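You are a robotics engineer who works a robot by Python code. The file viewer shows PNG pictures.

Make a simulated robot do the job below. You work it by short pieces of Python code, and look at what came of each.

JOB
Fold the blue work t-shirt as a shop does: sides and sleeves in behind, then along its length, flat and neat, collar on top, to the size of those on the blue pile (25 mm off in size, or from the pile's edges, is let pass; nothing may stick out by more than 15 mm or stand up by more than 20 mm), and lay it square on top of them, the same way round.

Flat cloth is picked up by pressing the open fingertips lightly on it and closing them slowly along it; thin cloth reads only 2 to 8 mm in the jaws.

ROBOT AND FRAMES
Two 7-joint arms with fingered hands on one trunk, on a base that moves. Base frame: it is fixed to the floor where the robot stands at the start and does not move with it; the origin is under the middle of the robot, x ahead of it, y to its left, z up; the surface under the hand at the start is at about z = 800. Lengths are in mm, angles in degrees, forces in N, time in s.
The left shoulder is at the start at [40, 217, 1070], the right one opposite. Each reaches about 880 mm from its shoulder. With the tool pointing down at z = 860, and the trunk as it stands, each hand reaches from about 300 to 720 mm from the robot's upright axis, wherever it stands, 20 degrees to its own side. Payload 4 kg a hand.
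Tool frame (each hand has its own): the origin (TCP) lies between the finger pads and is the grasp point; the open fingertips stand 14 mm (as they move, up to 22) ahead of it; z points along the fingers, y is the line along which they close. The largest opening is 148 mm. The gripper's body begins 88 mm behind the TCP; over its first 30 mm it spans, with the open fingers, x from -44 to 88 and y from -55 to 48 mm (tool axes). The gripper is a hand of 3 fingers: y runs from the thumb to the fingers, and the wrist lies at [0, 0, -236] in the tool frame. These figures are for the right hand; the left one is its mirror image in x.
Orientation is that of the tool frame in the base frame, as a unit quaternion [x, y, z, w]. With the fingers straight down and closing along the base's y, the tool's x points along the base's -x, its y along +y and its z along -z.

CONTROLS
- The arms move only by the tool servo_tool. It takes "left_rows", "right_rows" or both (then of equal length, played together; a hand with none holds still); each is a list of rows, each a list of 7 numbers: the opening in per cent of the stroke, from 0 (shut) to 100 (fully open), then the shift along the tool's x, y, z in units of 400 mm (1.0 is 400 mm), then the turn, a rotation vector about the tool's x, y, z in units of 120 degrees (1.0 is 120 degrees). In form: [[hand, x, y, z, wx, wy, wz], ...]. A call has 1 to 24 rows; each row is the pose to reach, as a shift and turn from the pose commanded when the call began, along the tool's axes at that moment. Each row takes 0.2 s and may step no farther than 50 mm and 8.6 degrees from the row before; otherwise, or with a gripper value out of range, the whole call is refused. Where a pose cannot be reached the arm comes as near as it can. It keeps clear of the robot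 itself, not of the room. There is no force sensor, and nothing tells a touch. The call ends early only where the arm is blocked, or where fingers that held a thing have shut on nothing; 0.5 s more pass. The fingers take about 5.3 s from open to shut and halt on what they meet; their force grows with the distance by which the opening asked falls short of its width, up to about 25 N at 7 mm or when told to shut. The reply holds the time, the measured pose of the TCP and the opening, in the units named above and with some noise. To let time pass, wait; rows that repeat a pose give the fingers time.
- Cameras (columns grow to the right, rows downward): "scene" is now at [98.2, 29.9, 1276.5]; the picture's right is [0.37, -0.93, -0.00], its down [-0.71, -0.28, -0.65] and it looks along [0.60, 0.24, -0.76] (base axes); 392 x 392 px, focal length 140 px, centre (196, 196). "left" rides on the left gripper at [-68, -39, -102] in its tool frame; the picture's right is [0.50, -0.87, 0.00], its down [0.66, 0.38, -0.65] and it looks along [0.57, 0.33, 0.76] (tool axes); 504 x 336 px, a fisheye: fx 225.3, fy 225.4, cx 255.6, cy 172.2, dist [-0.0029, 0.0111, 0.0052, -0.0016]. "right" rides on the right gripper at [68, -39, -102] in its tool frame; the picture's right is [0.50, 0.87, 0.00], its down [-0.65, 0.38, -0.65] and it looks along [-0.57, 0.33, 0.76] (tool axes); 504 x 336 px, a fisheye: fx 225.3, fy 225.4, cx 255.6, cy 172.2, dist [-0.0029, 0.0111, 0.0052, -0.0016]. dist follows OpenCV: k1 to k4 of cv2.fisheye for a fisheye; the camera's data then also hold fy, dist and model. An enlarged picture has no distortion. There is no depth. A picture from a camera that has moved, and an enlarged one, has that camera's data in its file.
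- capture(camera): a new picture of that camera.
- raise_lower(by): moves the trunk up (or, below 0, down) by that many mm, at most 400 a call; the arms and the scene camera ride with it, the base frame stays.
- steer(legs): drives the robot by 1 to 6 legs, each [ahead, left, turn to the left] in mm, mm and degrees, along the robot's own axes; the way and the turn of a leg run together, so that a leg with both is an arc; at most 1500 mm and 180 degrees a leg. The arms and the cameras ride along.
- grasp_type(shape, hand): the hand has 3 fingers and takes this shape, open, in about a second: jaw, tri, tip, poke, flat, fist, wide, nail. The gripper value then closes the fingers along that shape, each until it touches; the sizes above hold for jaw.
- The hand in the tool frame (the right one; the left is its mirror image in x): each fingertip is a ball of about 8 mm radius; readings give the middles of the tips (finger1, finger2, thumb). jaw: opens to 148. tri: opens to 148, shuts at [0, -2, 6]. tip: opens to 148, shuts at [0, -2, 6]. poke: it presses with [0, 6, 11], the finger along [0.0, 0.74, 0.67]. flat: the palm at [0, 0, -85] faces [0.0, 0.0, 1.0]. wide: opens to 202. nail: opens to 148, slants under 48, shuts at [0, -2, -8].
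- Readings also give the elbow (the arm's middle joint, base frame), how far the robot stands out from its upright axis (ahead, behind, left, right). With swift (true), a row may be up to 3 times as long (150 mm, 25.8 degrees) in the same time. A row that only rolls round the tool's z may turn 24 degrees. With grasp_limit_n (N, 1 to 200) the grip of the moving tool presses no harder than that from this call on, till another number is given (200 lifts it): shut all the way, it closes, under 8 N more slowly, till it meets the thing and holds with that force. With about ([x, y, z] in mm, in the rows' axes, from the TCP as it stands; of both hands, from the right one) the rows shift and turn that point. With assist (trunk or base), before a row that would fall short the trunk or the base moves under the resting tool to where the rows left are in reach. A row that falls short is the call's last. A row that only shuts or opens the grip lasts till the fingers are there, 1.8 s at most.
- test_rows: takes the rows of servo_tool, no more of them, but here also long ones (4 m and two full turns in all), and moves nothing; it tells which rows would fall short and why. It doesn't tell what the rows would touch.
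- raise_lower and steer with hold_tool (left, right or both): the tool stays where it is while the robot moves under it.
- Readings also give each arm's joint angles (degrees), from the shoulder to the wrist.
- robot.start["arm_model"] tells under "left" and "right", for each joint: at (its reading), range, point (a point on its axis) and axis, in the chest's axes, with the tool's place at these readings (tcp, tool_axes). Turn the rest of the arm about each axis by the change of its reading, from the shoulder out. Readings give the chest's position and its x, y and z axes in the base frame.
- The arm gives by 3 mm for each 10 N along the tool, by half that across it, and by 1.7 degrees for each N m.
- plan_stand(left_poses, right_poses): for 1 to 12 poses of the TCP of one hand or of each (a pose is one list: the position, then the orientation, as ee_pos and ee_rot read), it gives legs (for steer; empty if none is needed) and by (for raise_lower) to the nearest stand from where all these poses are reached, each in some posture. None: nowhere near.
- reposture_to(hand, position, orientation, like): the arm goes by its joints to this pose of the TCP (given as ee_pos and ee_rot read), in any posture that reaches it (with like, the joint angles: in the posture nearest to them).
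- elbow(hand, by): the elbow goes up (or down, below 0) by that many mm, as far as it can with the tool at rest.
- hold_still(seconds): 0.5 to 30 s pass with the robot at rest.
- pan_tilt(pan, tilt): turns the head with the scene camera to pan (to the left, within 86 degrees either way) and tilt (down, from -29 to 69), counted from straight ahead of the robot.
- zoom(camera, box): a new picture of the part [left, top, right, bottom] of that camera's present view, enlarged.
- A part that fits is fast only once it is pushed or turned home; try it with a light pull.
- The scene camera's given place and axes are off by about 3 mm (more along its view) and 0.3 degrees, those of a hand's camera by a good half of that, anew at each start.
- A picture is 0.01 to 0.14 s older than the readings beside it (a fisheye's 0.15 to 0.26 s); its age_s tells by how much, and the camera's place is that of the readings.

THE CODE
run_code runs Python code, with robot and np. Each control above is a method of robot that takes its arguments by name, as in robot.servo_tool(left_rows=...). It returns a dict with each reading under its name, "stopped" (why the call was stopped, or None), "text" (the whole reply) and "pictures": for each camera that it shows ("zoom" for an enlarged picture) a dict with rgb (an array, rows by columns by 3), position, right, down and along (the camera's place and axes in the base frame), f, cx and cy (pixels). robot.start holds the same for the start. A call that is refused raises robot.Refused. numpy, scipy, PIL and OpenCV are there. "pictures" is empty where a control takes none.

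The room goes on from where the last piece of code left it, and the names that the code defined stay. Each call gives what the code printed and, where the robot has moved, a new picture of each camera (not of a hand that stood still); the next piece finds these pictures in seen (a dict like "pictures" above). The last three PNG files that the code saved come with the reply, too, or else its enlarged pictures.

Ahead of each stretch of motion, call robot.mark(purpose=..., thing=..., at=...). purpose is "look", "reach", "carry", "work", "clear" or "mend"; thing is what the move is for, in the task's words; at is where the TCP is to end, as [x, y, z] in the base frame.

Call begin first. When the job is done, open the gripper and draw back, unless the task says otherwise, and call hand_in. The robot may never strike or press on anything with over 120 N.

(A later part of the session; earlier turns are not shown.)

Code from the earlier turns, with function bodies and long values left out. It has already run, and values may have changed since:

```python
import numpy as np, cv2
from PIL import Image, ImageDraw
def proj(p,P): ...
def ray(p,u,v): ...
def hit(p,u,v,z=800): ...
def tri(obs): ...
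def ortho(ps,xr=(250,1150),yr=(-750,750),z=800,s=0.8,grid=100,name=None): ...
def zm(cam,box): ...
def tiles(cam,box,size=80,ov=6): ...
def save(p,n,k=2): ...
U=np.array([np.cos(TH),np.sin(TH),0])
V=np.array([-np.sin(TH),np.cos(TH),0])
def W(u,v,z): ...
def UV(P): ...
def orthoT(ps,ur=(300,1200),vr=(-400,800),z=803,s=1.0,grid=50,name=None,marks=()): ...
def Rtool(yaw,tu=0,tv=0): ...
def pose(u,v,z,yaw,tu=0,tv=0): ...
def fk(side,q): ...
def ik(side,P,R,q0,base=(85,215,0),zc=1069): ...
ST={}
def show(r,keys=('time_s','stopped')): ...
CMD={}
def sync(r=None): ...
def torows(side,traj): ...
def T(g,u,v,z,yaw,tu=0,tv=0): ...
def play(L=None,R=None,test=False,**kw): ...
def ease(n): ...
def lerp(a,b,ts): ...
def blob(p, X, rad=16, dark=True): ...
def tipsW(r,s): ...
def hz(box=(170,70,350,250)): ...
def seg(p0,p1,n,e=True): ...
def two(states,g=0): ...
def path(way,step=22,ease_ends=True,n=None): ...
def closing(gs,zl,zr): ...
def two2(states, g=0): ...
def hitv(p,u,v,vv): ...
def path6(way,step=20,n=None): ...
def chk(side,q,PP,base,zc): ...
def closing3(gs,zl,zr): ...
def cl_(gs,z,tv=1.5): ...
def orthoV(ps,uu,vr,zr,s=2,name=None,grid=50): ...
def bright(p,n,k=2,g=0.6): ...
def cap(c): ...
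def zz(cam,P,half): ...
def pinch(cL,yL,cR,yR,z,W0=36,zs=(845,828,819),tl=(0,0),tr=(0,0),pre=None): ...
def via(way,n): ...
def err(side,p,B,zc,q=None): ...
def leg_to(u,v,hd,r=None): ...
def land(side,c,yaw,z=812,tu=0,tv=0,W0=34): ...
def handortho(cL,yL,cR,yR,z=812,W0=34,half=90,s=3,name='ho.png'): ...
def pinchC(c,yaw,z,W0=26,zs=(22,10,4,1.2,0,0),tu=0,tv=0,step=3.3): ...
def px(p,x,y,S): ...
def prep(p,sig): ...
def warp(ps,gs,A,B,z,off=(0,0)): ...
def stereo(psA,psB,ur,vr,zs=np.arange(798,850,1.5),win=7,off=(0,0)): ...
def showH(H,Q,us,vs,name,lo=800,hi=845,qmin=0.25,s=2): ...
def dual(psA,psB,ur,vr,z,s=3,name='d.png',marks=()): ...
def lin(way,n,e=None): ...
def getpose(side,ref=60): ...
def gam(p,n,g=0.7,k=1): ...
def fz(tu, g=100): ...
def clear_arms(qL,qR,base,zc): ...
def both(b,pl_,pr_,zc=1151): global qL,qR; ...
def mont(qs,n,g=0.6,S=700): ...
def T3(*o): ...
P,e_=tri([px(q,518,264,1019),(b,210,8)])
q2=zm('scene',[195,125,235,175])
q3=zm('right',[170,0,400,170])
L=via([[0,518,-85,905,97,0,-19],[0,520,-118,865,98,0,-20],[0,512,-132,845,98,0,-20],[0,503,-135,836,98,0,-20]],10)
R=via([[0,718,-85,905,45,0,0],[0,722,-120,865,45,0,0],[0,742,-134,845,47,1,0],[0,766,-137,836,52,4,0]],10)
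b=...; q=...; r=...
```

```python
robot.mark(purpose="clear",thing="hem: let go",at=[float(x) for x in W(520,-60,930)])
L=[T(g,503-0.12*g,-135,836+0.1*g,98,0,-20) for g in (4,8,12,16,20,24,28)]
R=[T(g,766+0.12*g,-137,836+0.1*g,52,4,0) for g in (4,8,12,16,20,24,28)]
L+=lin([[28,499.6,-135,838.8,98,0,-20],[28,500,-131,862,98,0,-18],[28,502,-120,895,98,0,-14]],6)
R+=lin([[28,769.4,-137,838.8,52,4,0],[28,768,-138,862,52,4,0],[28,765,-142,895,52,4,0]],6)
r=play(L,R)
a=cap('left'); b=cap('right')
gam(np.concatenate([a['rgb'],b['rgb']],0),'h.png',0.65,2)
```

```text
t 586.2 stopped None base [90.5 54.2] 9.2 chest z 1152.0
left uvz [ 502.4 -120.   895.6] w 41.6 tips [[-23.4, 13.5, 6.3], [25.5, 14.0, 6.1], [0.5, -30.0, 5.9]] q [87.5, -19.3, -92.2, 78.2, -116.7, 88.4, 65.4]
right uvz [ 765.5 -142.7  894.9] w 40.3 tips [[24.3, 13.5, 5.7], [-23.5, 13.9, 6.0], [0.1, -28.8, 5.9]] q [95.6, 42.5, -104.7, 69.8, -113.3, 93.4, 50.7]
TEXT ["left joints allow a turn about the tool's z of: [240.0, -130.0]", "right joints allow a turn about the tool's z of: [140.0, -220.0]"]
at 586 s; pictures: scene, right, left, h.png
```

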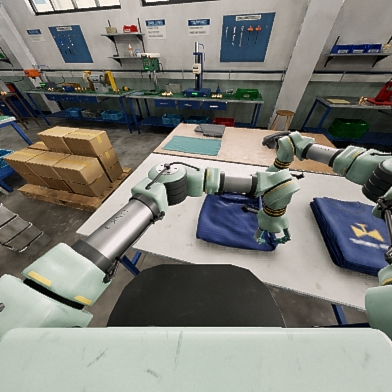

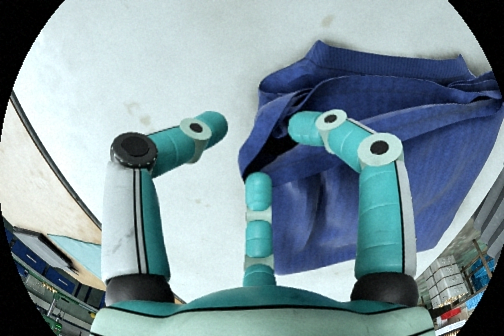

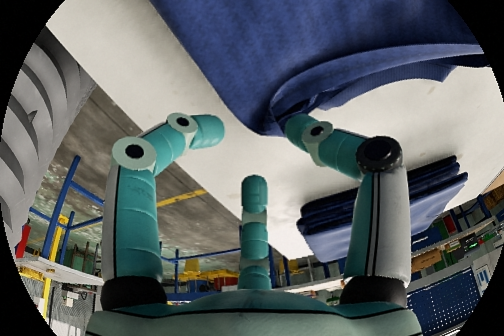

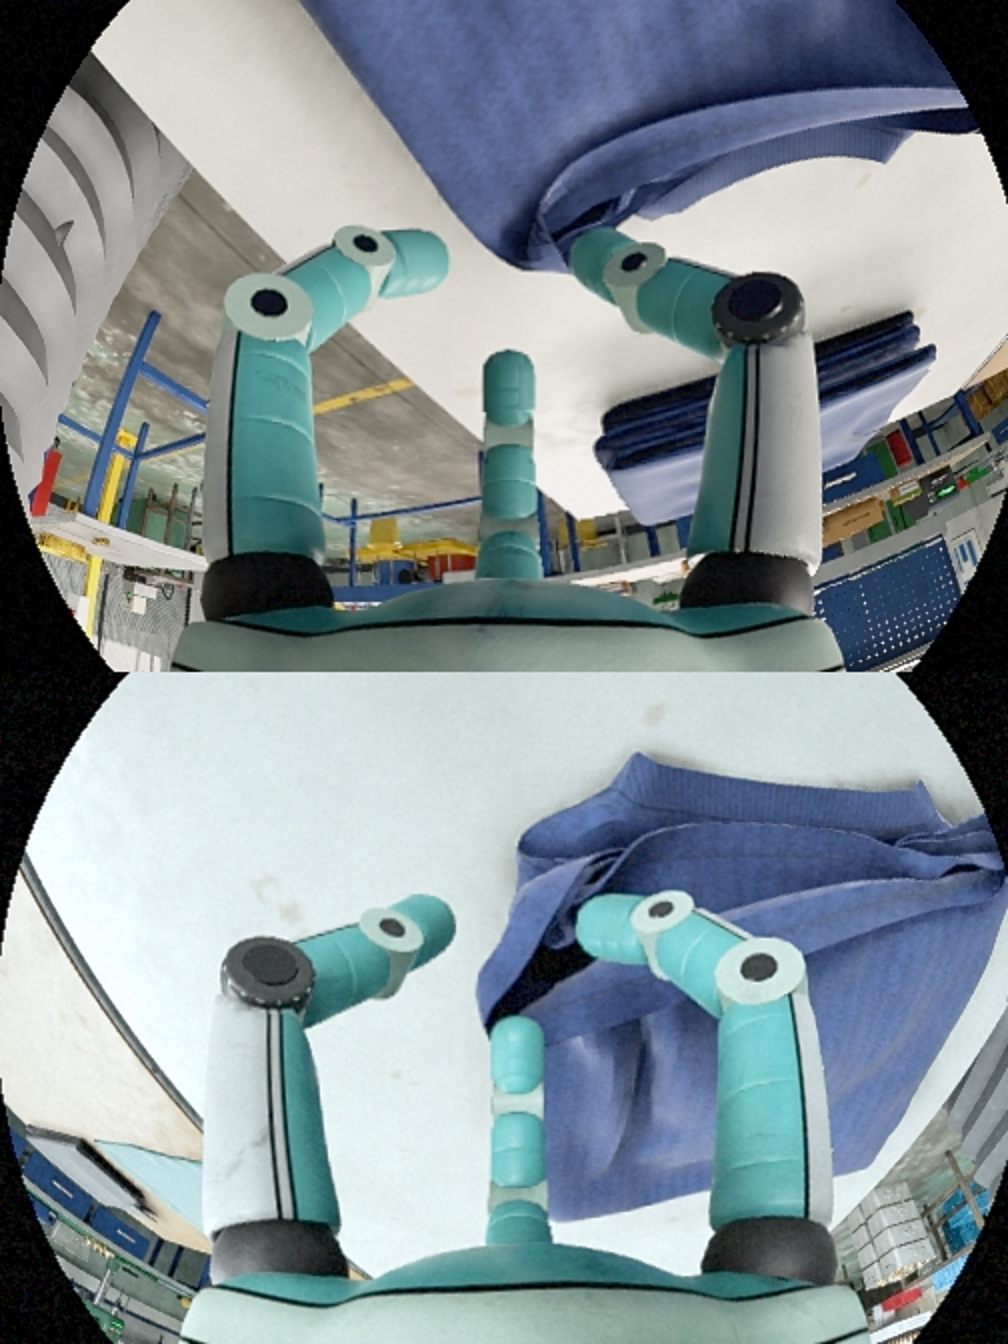

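```python
robot.mark(purpose="look",thing="folded shirt: measure its outline",at=[float(x) for x in W(500,235,950)])
L=via([[28,502,-120,895,98,0,-14],[28,500,40,945,110,0,-8],[28,500,235,950,125,0,0]],12)
r=play(L,None)
ps=tiles('scene',[180,170,300,280],70)
orthoT(ps,ur=(420,860),vr=(-250,250),z=825,s=2.2,grid=25,name='o.png'); gam(np.array(Image.open('o.png')),'o.png',0.7)
pr=tiles('right',[220,20,504,300],130); pl=tiles('left',[130,60,420,300],130)
dual(pl,pr,(420,860),(-220,220),825,s=1.8,name='d.png')
print(UV(pl[0]['position']),UV(pr[0]['position']),UV(ps[0]['position']))
```

```text
t 589.2 stopped None base [90.5 54.2] 9.2 chest z 1155.3
left uvz [499.7 235.3 950. ] w 41.6 tips [[-23.4, 13.5, 6.3], [25.5, 14.0, 6.1], [0.5, -30.0, 5.9]] q [98.6, 25.9, -95.3, 110.2, -115.8, 103.9, 72.3]
right uvz [ 765.  -142.4  894.9] w 40.3 tips [[24.3, 13.5, 5.7], [-23.5, 13.9, 6.0], [0.1, -28.8, 5.9]] q [95.1, 42.6, -104.6, 69.7, -113.3, 93.0, 50.7]
TEXT ["left joints allow a turn about the tool's z of: [250.0, -130.0]"]
[ 493.4  313.5 1052.4] [ 747.6 -220.7  997.4] [ 193.3   79.4 1368.6]
at 589 s; pictures: scene, left, o.png, d.png
```

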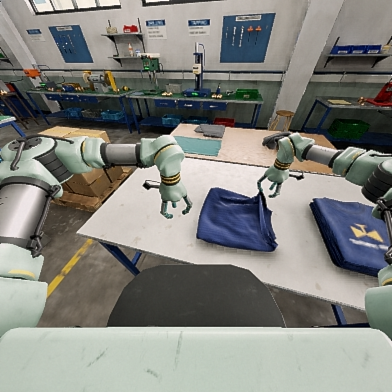

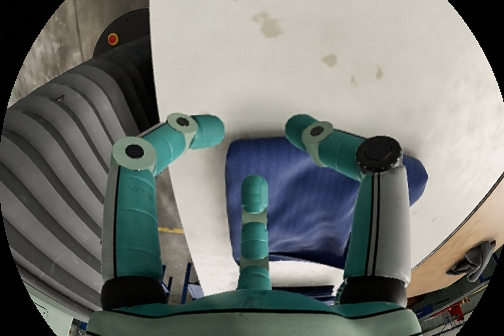

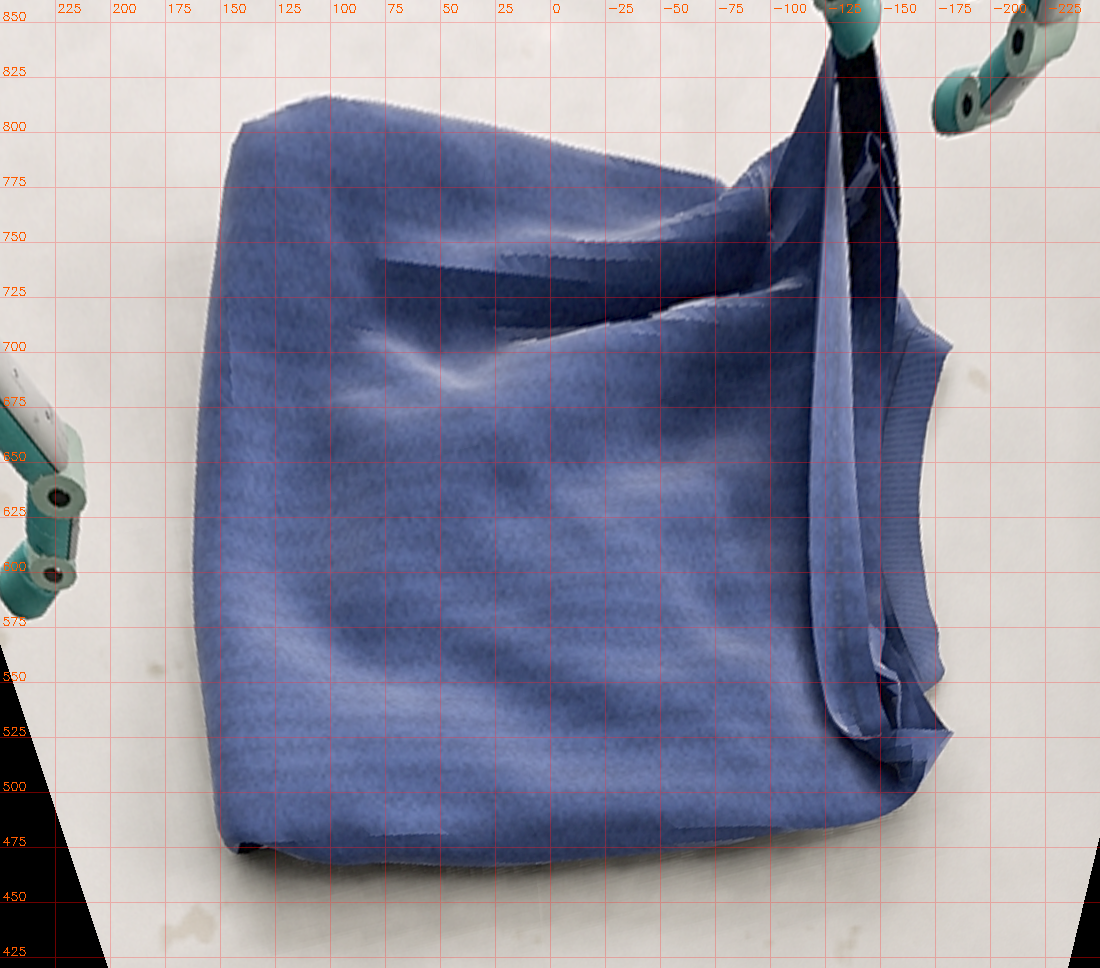

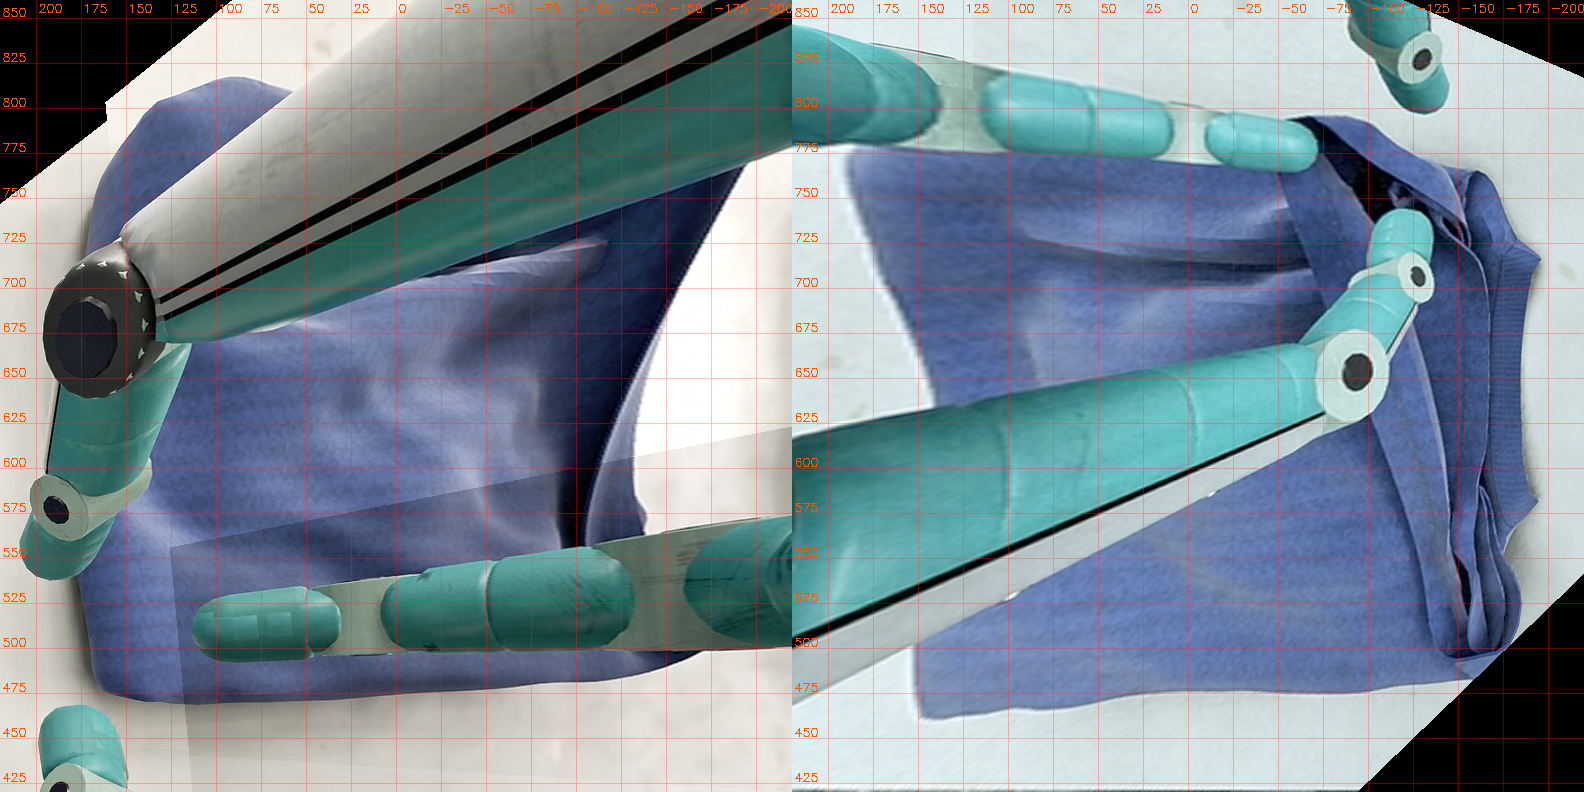

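```python
q=zm('scene',[248,175,282,209]); q2=zm('right',[215,120,315,220]); q3=zm('left',[320,215,400,295])
mont([q,q2],'z.png',0.6,750)
print(tipsW(ST['r'],'right'))
```

```text
[[ 739.9 -153.3  887.5]
 [ 769.  -115.3  889. ]
 [ 788.  -160.2  890.7]]
at 589 s; pictures: z.png
```

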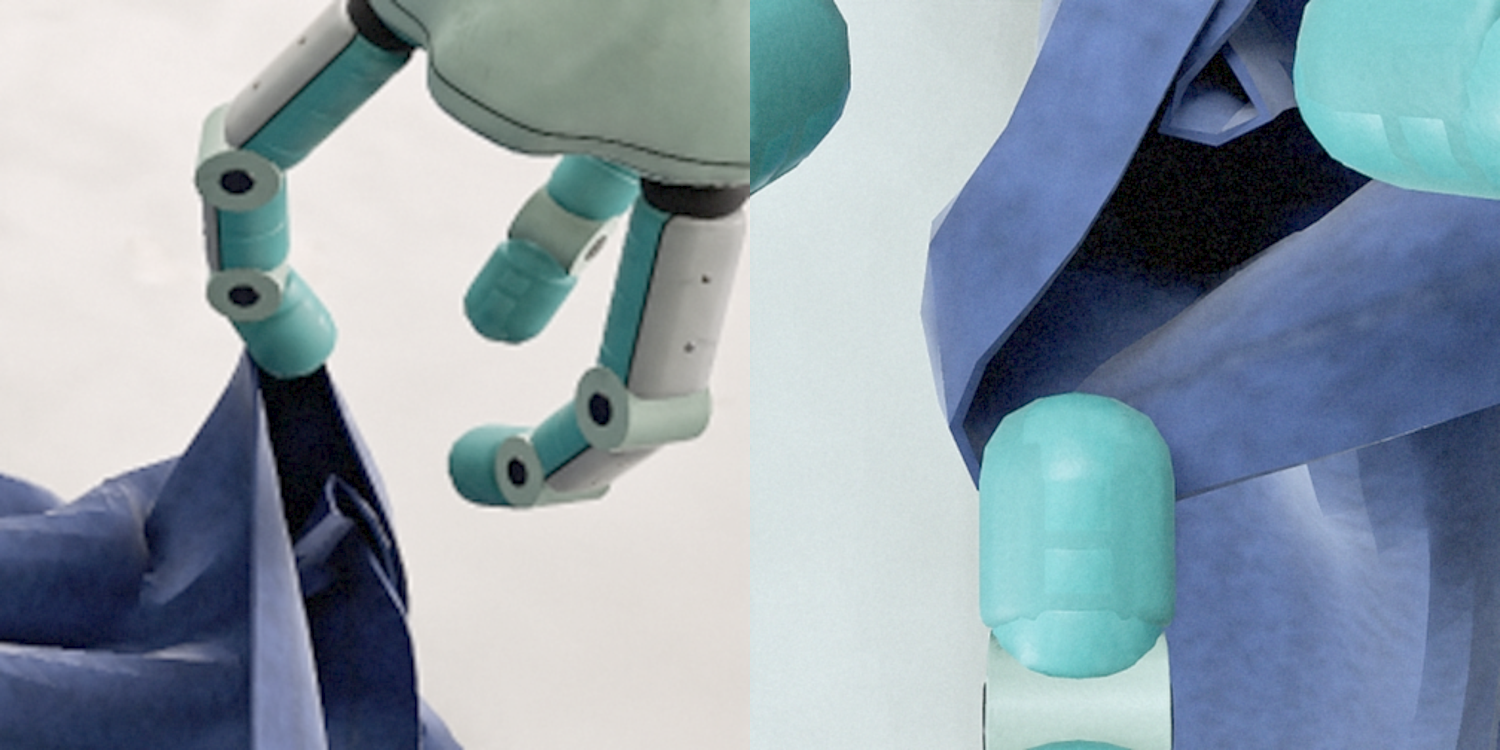

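```python
robot.mark(purpose="mend",thing="hem corner: free it from the fingertip",at=[float(x) for x in W(750,-200,930)])
R=via([[28,765,-142,895,52,4,0],[28,760,-158,868,52,4,0],[28,752,-180,858,52,4,0],[28,750,-200,875,52,4,0],[28,750,-215,935,55,4,0]],14)
r=play(None,R)
ps=tiles('scene',[180,170,300,280],70)
orthoT(ps,ur=(420,860),vr=(-250,250),z=825,s=2.2,grid=25,name='o.png'); gam(np.array(Image.open('o.png')),'o.png',0.7)
pr=tiles('right',[200,60,480,320],130); pl=tiles('left',[130,60,440,300],130)
dual(pl,pr,(420,860),(-220,220),825,s=1.8,name='d.png')
print(UV(pl[0]['position']),UV(pr[0]['position']),UV(ps[0]['position']))
```

```text
t 592.3 stopped None base [90.5 54.2] 9.2 chest z 1155.4
left uvz [499.8 234.6 950.1] w 41.6 tips [[-23.4, 13.5, 6.3], [25.5, 14.0, 6.1], [0.5, -30.0, 5.9]] q [98.7, 25.8, -95.3, 110.1, -115.8, 103.9, 72.2]
right uvz [ 750.2 -215.3  935.3] w 40.3 tips [[24.3, 13.5, 5.7], [-23.5, 13.9, 6.0], [0.1, -28.8, 5.9]] q [100.9, 51.8, -106.0, 73.5, -113.3, 97.5, 40.0]
TEXT ["right joints allow a turn about the tool's z of: [140.0, -210.0]"]
[ 493.7  312.5 1052.6] [ 736.6 -294.7 1037.5] [ 193.2   78.6 1368.7]
at 592 s; pictures: scene, right, o.png, d.png
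```

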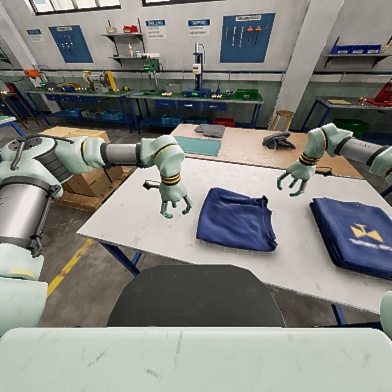

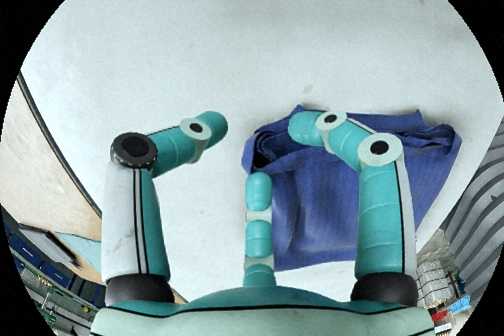

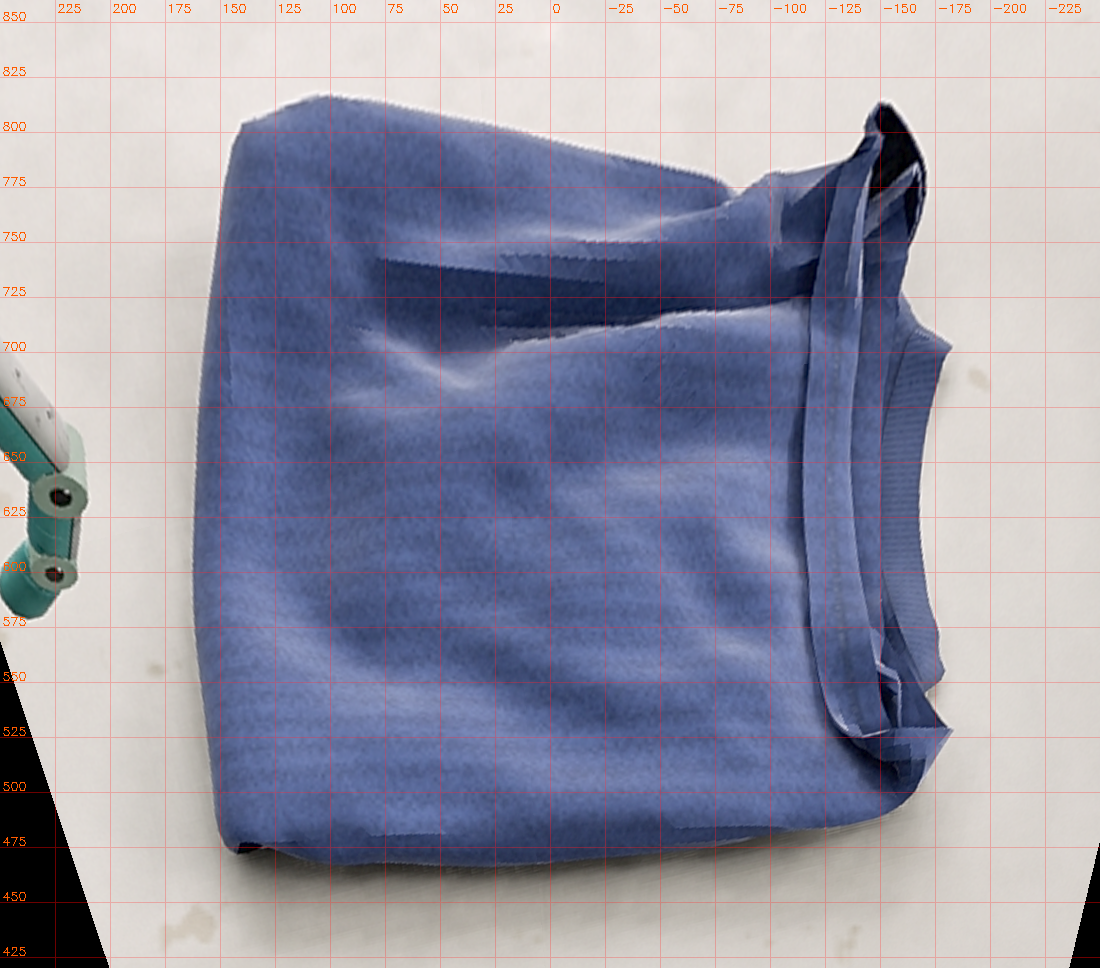

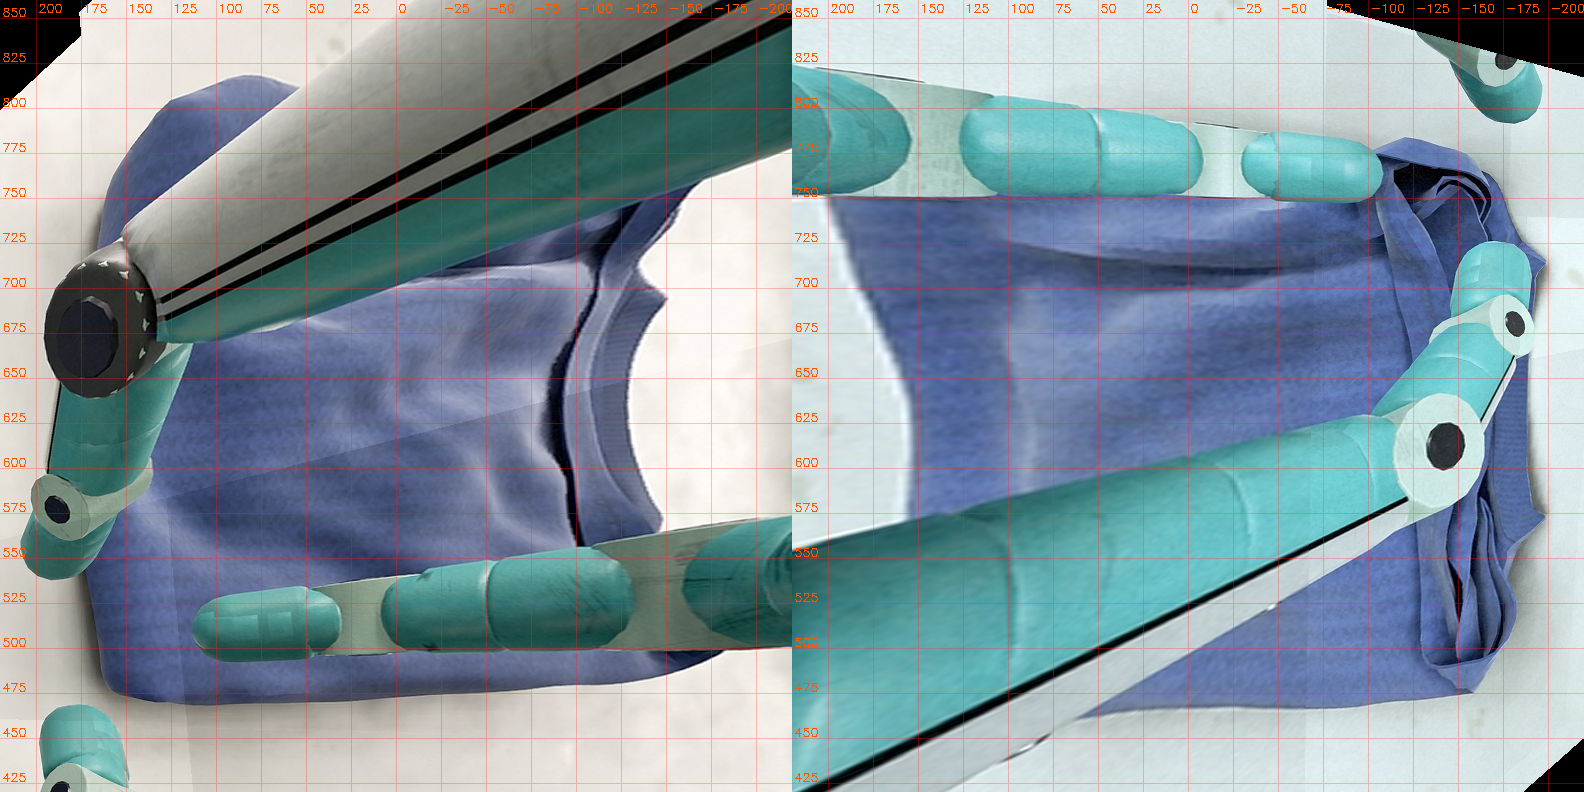

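```python
from scipy.ndimage import gaussian_filter, median_filter
def flat(ps,ur,vr,z,s):
    us=ur[1]-(np.arange(int((ur[1]-ur[0])*s)))/s; vs=vr[1]-(np.arange(int((vr[1]-vr[0])*s)))/s
    A,B=np.meshgrid(us,vs,indexing='ij'); P=A[...,None]*U+B[...,None]*V+np.array([0,0,z])
    out=np.zeros(A.shape+(3,),np.float32); cnt=np.zeros(A.shape,np.float32)
    for p in ps:
        uv=(proj(p,P)-0.5).astype(np.float32); h,w=p['rgb'].shape[:2]
        if 'bl' not in p: p['bl']=cv2.GaussianBlur(p['rgb'].astype(np.float32),(0,0),0.8)
        im=cv2.remap(p['bl'],uv[...,0],uv[...,1],cv2.INTER_LINEAR)
        wgt=np.clip(np.minimum(np.minimum(uv[...,0],w-1-uv[...,0]),np.minimum(uv[...,1],h-1-uv[...,1]))/20,0,1)
        wgt[((P-np.asarray(p['position']))@np.asarray(p['along']))<=0]=0
        out+=im*wgt[...,None]; cnt+=wgt
    return out/np.maximum(cnt,1e-6)[...,None],cnt>0.05
def hmap(views,ur,vr,zs,s=0.8,sig=(1.2,5),win=9):
    sc=[]
    for z in zs:
        F=[];M=[]
        for ps_ in views:
            im,m=flat(ps_,ur,vr,z,s); blue=(im[...,2]>1.25*im[...,1])&m
            g=np.log(im.mean(2)+5); w=blue.astype(np.float32)
            d=gaussian_filter(g*w,sig[0])/np.maximum(gaussian_filter(w,sig[0]),1e-3)-gaussian_filter(g*w,sig[1])/np.maximum(gaussian_filter(w,sig[1]),1e-3)
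            d=d*w; d=d/np.sqrt(gaussian_filter(d*d,4)+2e-5)
            F.append(d); M.append(w)
        tot=0;n=0
        for i in range(len(F)):
            for j in range(i):
                w=M[i]*M[j]; tot=tot+gaussian_filter(F[i]*F[j]*w,win); n=n+gaussian_filter(w,win)
        sc.append(tot/np.maximum(n,0.35))
    sc=gaussian_filter(np.array(sc),(0.7,0,0)); return np.array(zs)[sc.argmax(0)],sc.max(0)
def showh(H,C,ur,vr,s,name,lo,hi,thr=0.15,k=2.5):
    im=cv2.applyColorMap(np.clip((H-lo)/(hi-lo)*255,0,255).astype(np.uint8),cv2.COLORMAP_TURBO)[...,::-1].copy(); im[C<thr]=60
    im=cv2.resize(im,None,fx=k,fy=k,interpolation=cv2.INTER_NEAREST)
    for u_ in np.arange(np.ceil(ur[0]/25)*25+0,ur[1],25):
        for v_ in np.arange(np.ceil(vr[0]/25)*25,vr[1],25):
            i,j=int((ur[1]-u_)*s),int((vr[1]-v_)*s)
            if i<H.shape[0] and j<H.shape[1] and C[i,j]>=thr: cv2.putText(im,str(int(H[i,j]-800)),(int(j*k)-8,int(i*k)+4),0,0.42,(0,0,0),1)
        cv2.putText(im,str(int(u_)),(0,int((ur[1]-u_)*s*k)+4),0,0.4,(255,255,255),1)
    for v_ in np.arange(np.ceil(vr[0]/25)*25,vr[1],25): cv2.putText(im,str(int(v_)),(int((vr[1]-v_)*s*k)-12,12),0,0.4,(255,255,255),1)
    Image.fromarray(im).save(name)
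import time; t0=time.time()
ur=(440,830); vr=(-210,190)
H,C=hmap([ps,pl,pr],ur,vr,np.arange(800,872,2.0))
showh(H,C,ur,vr,0.8,'hm.png',800,870,k=3); print(time.time()-t0)
```

```text
5.15769624710083
at 592 s; pictures: hm.png
```

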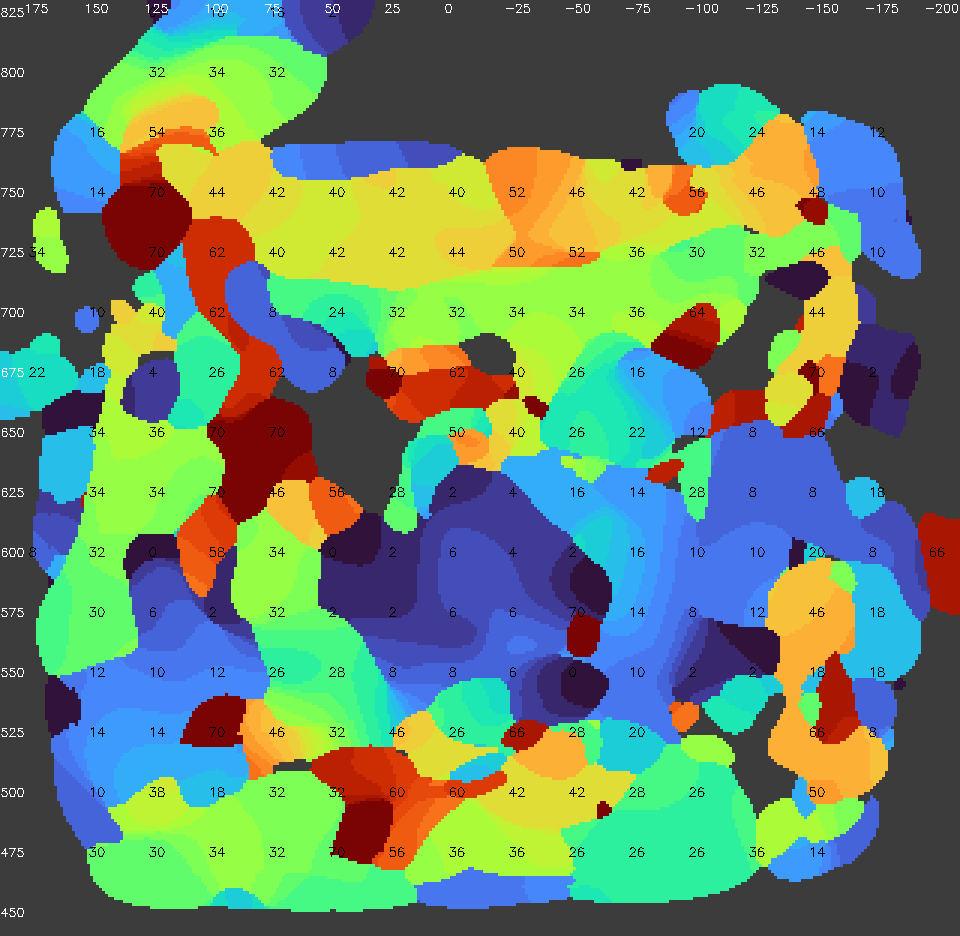

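```python
r=ST['r']
def rotpose(k,c0=(633,-10),c1=(563,-35),z=818.5):
    a=-90*k; c=np.array(c0)+(np.array(c1)-np.array(c0))*k
    d=np.array([np.sin(np.radians(-a)),np.cos(np.radians(-a))])   # from collar toward crease, (u,v)
    pr_=c+d*(-56); pl_=c+d*(168)
    return (pl_[0],pl_[1],z,180+a,0,0),(pr_[0],pr_[1],z,180+a,0,0)
qL=np.array(r['left_joint angles']); qR=np.array(r['right_joint angles'])
b=(90,-50,-12)
qR,_=ik('right',W(633,-66,850),Rtool(120),qR,b,1155)
for k in (0,0.25,0.5,0.75,1): both(b,*rotpose(k),zc=1155)
print('clamp')
b=(-220,-35,0)
both(b,(440,77,900,90,30,0),(440,-147,900,90,30,0),zc=1155)
both(b,(372,77,803,90,60,0),(372,-147,803,90,60,0),zc=1155)
both(b,(420,77,1000,90,50,0),(420,-147,1000,90,50,0),zc=1155)
both(b,(400,77,1240,90,45,0),(400,-147,1240,90,45,0),zc=1155)
b=(90,-523,0)
both(b,(490,-411,1240,90,35,0),(490,-635,1240,90,35,0),zc=1155)
both(b,(640,-411,1040,90,25,0),(640,-635,1040,90,25,0),zc=1155)
both(b,(775,-411,885,90,12,0),(775,-635,885,90,12,0),zc=1155)
a=cap('left'); b_=cap('right'); save(a,'h.png',2)
```

```text
(90, -50, -12) (np.float64(158.0), 818.5) [  79.   54.  -93.   99. -127.   95.  120.] 0.0 [  88.   -9. -110.   58. -107.   86.  -61.] 0.0 clear 224
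(90, -50, -12) (np.float64(138.96176146189617), 818.5) [  82.   47.  -96.   86. -123.   93.   92.] 0.0 [  88.   -4. -107.   73. -112.   87.  -29.] 0.0 clear 224
(90, -50, -12) (np.float64(96.29393923933999), 818.5) [  83.   37.  -98.   74. -119.   92.   67.] 0.0 [  86.   -1. -105.   83. -118.   90.    1.] 0.0 clear 224
(90, -50, -12) (np.float64(35.5408166373351), 818.5) [  84.   27. -100.   64. -116.   91.   44.] 0.0 [  84.   -1. -102.   89. -124.   94.   29.] 0.0 clear 204
(90, -50, -12) (np.float64(-34.99999999999999), 818.5) [  85.   18. -101.   58. -114.   91.   25.] 0.0 [  81.   -2.  -99.   92. -129.   99.   53.] 0.0 clear 164
clamp
(-220, -35, 0) (77, 900) [  89.   24.  -98.   87. -142.   81.   46.] 0.0 [  89.   25.  -98.   87. -142.   82.   46.] 0.0 clear 224
(-220, -35, 0) (77, 803) [ 101.    3. -145.  100. -162.   71.  114.] 83.1 [ 101.    3. -145.  100. -162.   71.  114.] 83.2 clear 119
(-220, -35, 0) (77, 1000) [ 123.   16. -140.  109. -148.   57.  102.] 0.0 [ 123.   16. -140.  109. -148.   57.  102.] 0.0 clear 224
(-220, -35, 0) (77, 1240) [ 140.   22. -120.   92. -106.   72.   48.] 0.0 [ 140.   22. -120.   92. -106.   72.   48.] 0.0 clear 224
(90, -523, 0) (-411, 1240) [ 158.   30. -112.  123.  -92.   86.   58.] 0.0 [ 158.   30. -112.  122.  -92.   86.   58.] 0.0 clear 224
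(90, -523, 0) (-411, 1040) [ 127.   24. -124.  108. -107.   70.   61.] 0.0 [ 127.   24. -124.  108. -107.   70.   61.] 0.0 clear 224
(90, -523, 0) (-411, 885) [  97.   10. -121.   53.  -94.   74.   20.] 0.0 [  97.   10. -121.   53.  -94.   74.   20.] 0.0 clear 224
at 592 s; pictures: h.png
```

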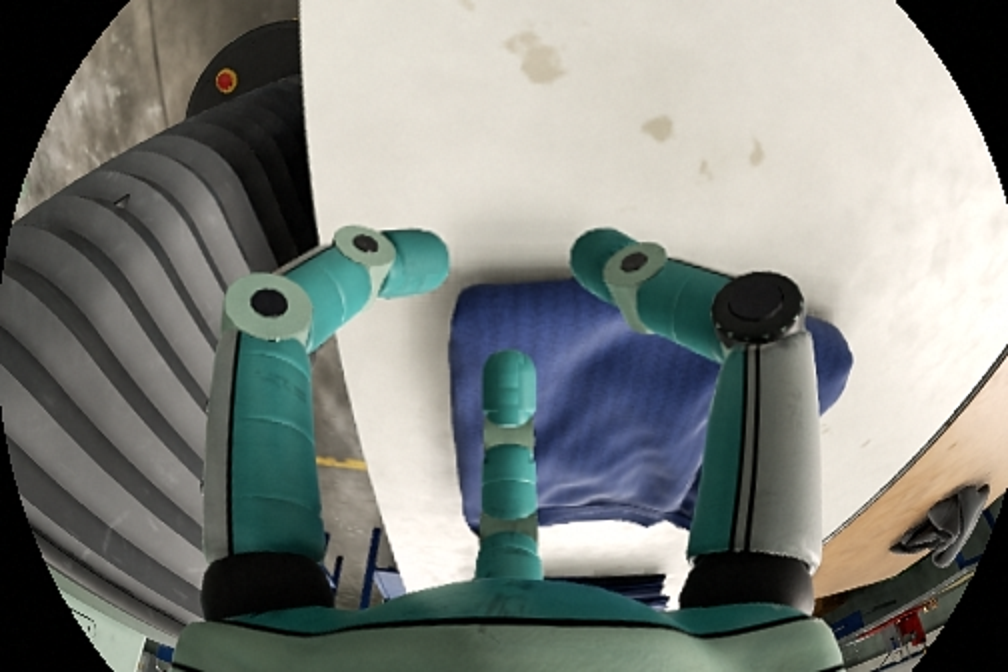

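```python
def trace(b,zc,poses,q0,side='left'):
    q=np.array(q0,float); out=[]
    for p in poses:
        q,e_=ik(side,W(*p[:3]),Rtool(*p[3:]),q,b,zc); out.append((np.round(q),round(e_,1)))
    return out
for bu in (-220,-320,-400):
  for zc in (1070,980,900):
    poses=[(bu+560,77,950,90,10,0),(bu+590,77,900,90,30,0),(400,77,850,90,45,0),(372,77,803,90,60,0)]
    o=trace((bu,-35,0),zc,poses,[90,30,-98,100,-120,90,50])
    print(bu,zc,o[-1],[x[1] for x in o])
```

```text
-220 1070 (array([ 113.,    5., -145.,  111., -162.,   72.,  116.]), np.float64(60.3)) [np.float64(0.0), np.float64(0.0), np.float64(0.0), np.float64(60.3)]
-220 980 (array([ 125.,    9., -145.,  120., -162.,   71.,  118.]), np.float64(31.0)) [np.float64(0.0), np.float64(0.0), np.float64(0.0), np.float64(31.0)]
-220 900 (array([ 134.,   12., -145.,  124., -162.,   68.,  118.]), np.float64(1.0)) [np.float64(0.0), np.float64(0.0), np.float64(0.0), np.float64(1.0)]
-320 1070 (array([ 106.,    8., -145.,   91., -162.,   57.,  112.]), np.float64(32.7)) [np.float64(0.0), np.float64(0.0), np.float64(0.0), np.float64(32.7)]
-320 980 (array([ 117.,   11., -145.,  100., -162.,   57.,  113.]), np.float64(8.1)) [np.float64(0.0), np.float64(0.0), np.float64(0.0), np.float64(8.1)]
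-320 900 (array([ 108.,   26., -113.,  102., -162.,   76.,   75.]), np.float64(0.0)) [np.float64(0.0), np.float64(0.0), np.float64(0.0), np.float64(0.0)]
-400 1070 (array([  99.,    7., -145.,   72., -162.,   44.,  113.]), np.float64(4.8)) [np.float64(0.0), np.float64(0.0), np.float64(0.0), np.float64(4.8)]
-400 980 (array([  96.,   20., -114.,   78., -162.,   60.,   76.]), np.float64(0.0)) [np.float64(0.0), np.float64(0.0), np.float64(0.0), np.float64(0.0)]
-400 900 (array([  94.,   22.,  -93.,   79., -162.,   72.,   53.]), np.float64(0.0)) [np.float64(0.0), np.float64(0.0), np.float64(0.0), np.float64(0.0)]
at 592 s; pictures: none, as the robot has not moved
```

```python
for bu in (-240,-280,-320):
  for zc in (900,860):
    poses=[(bu+560,77,950,90,10,0),(bu+590,77,900,90,30,0),(400,77,850,90,45,0),(372,77,803,90,60,0),(372,77,803,90,66,0)]
    o=trace((bu,-35,0),zc,poses,[90,30,-98,100,-120,90,50])
    print(bu,zc,o[-2],[float(x[1]) for x in o])
print(ST['r']['trunk travel left (down, up)'] if 'trunk travel left (down, up)' in ST['r'] else None)
q=zm('left',[20,0,260,330]); gam(q,'z.png',0.7,2)
q=zm('right',[380,60,504,330]); gam(q,'z2.png',0.7,2)
```

```text
-240 900 (array([ 127.,   19., -136.,  120., -162.,   73.,  104.]), np.float64(0.0)) [0.0, 0.0, 0.0, 0.0, 22.2]
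-240 860 (array([ 117.,   29., -113.,  119., -162.,   88.,   77.]), np.float64(0.0)) [0.0, 0.0, 0.0, 0.0, 6.7]
-280 900 (array([ 117.,   25., -124.,  111., -162.,   76.,   87.]), np.float64(0.0)) [0.0, 0.0, 0.0, 0.0, 15.7]
-280 860 (array([ 111.,   29., -107.,  110., -162.,   86.,   69.]), np.float64(0.0)) [0.0, 0.0, 0.0, 0.0, 0.9]
-320 900 (array([ 108.,   26., -113.,  102., -162.,   76.,   75.]), np.float64(0.0)) [0.0, 0.0, 0.0, 0.0, 7.8]
-320 860 (array([ 105.,   28., -100.,  101., -162.,   84.,   61.]), np.float64(0.0)) [0.0, 0.0, 0.0, 0.0, 0.0]
[-323.0, 182.0]
at 592 s; pictures: z.png, z2.png
```

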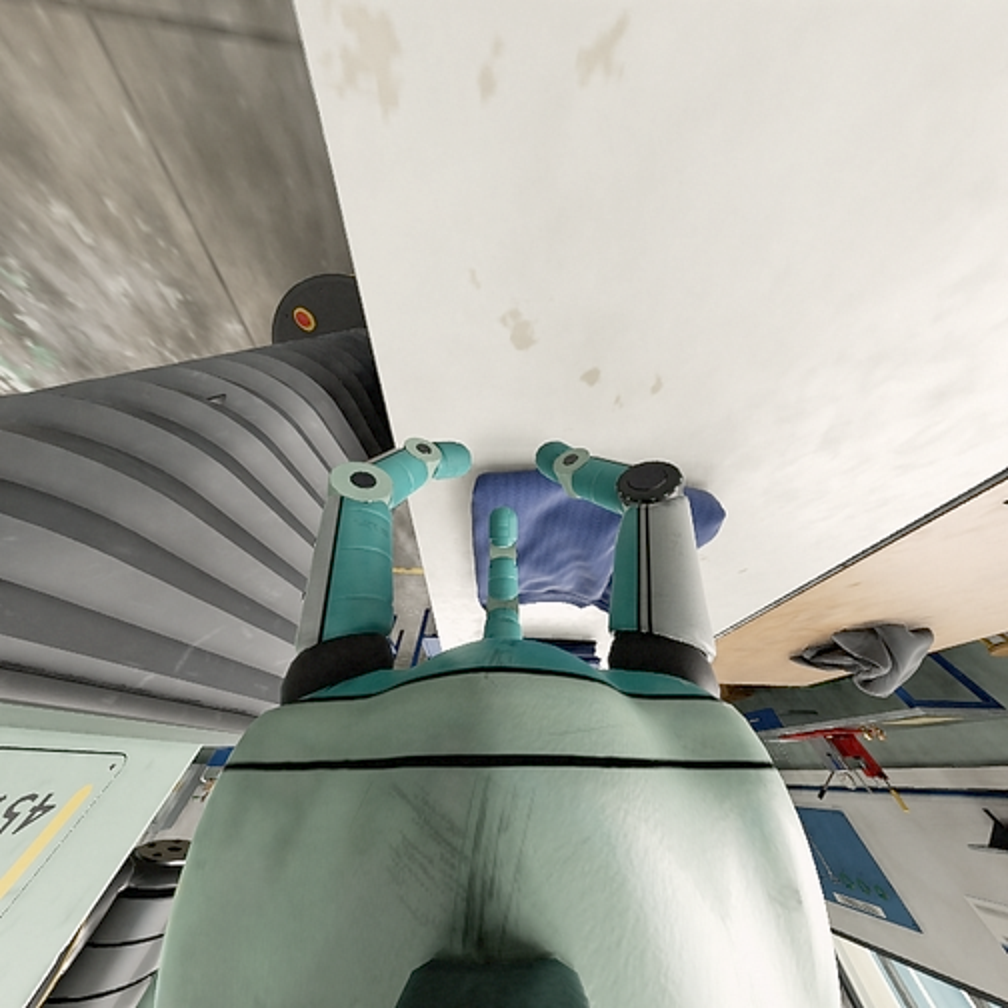

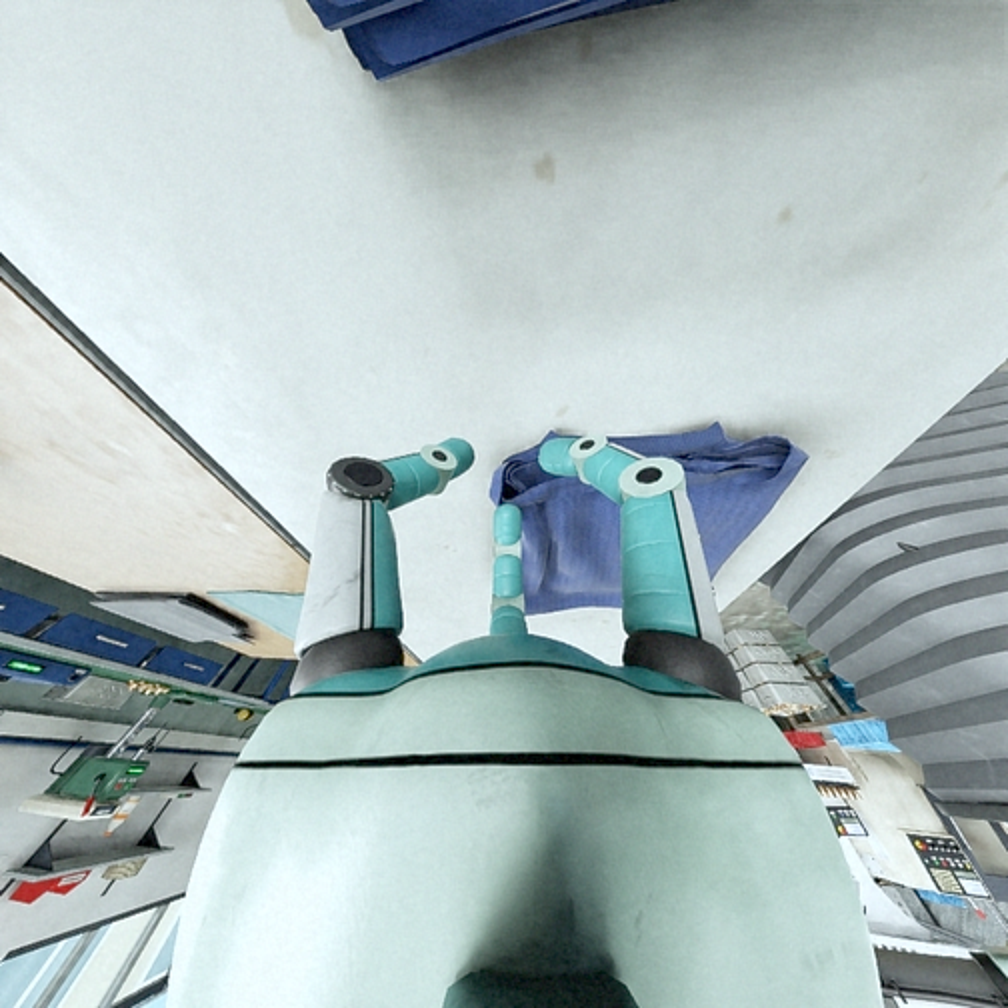

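```python
a=cap('left')
orthoT(a,ur=(-1200,500),vr=(-1000,1200),z=0,s=0.5,grid=200,name='f.png')
```

```text
at 592 s; pictures: f.png
```

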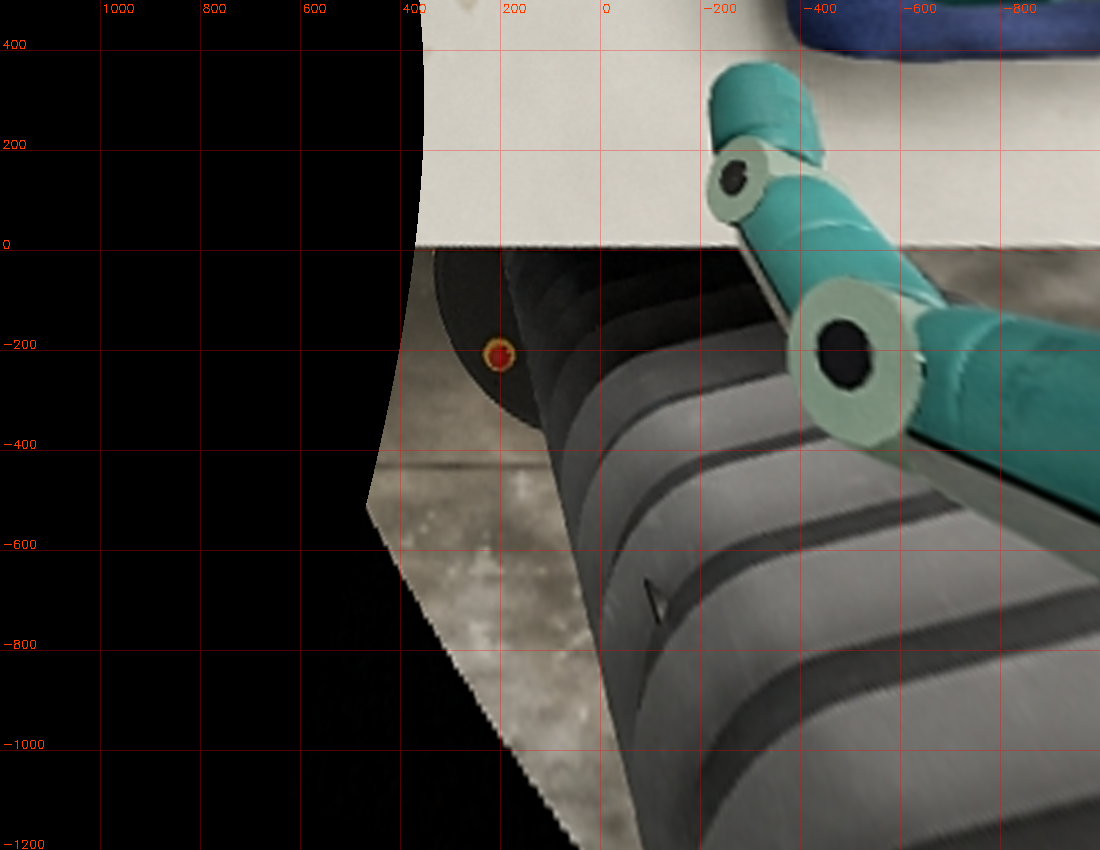

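```python
robot.mark(purpose="reach",thing="folded shirt: its two ends, to turn it",at=[float(x) for x in W(633,158,818)])
r=robot.steer(legs=[leg_to(88,-50,-12)]); show(r); sync()
pL=getpose('left',100); pR=getpose('right',30); print(pL,pR)
n=24
pl0,pr0=rotpose(0)
L=via([[28,*pL],[60,590,60,945,140,0,0],[100,633,158,885,180,0,0]],n)
R=via([[28,*pR],[60,610,-320,950,100,0,0],[90,632,-110,925,168,0,0],[100,633,-66,885,180,0,0]],n)
gs=np.linspace(28,100,n+1)[1:]
L=[(g,)+p[1:] for g,p in zip(gs,L)]; R=[(g,)+p[1:] for g,p in zip(gs,R)]
def steps(side,rows):
    P,Rr=CMD[side]; m=[]
    for g,p,q in rows:
        m.append((np.linalg.norm(p-P),np.degrees((q*Rr.inv()).magnitude()))); P,Rr=p,q
    return np.round(np.max(m,0),1)
print(steps('left',L),steps('right',R))
r=play(L,R,test=True)
```

```text
t 594.5 stopped None base [ 86.7 -51.2] -16.7 chest z 1155.3
left uvz [535.3 -68.1 950.2] w 41.6 tips [[-23.4, 13.5, 6.3], [25.5, 14.0, 6.1], [0.5, -30.0, 5.9]] q [98.7, 25.8, -95.3, 110.1, -115.8, 103.9, 72.3]
right uvz [ 564.2 -582.7  934.7] w 40.3 tips [[24.3, 13.5, 5.7], [-23.5, 13.9, 6.0], [0.1, -28.8, 5.9]] q [101.0, 51.7, -106.2, 73.4, -113.5, 97.7, 39.9]
[np.float64(535.277407915217), np.float64(-68.06905740177608), np.float64(950.2), np.float64(99.31955640015391), np.float64(-0.2004089766774347), np.float64(0.3019270487730356)] [np.float64(564.2450441675973), np.float64(-582.7260849938899), np.float64(934.7), np.float64(29.13402255178977), np.float64(3.5075759594509033), np.float64(-1.6882644364832928)]
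[13.   4.2] [29.   9.5]
every row is in reach
left fingertips at the last pose, as now bent (base frame): [[619.0, 94.0, 878.0], [668.0, 90.0, 878.0], [647.0, 135.0, 878.0]]
right fingertips at the last pose, as now bent (base frame): [[649.0, -133.0, 878.0], [601.0, -129.0, 878.0], [629.0, -88.0, 878.0]]
at 595 s; pictures: scene, right, left
```

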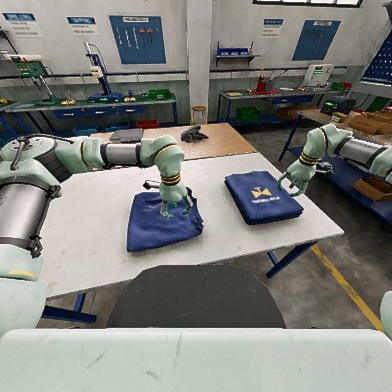

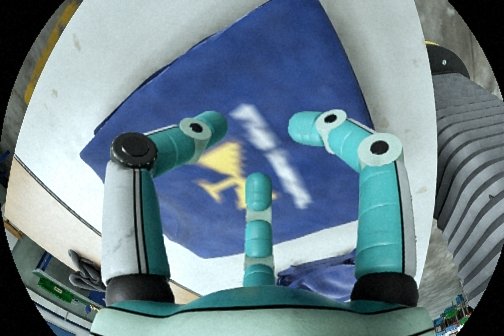

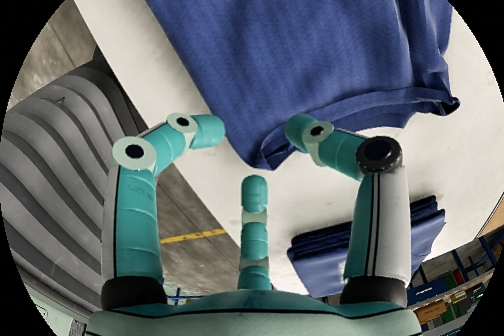

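```python
pr=tiles('right',[70,0,370,290],130); ps=tiles('scene',[215,160,315,240],60)
dual(pr,ps,(450,880),(-710,-340),855,s=2,name='d.png'); PILE_R=pr; PILE_S=ps
print(UV(pr[0]['position']),UV(ps[0]['position']))
```

```text
[ 518.3 -647.9 1037.2] [ 191.4  -75.1 1368.7]
at 595 s; pictures: d.png
```

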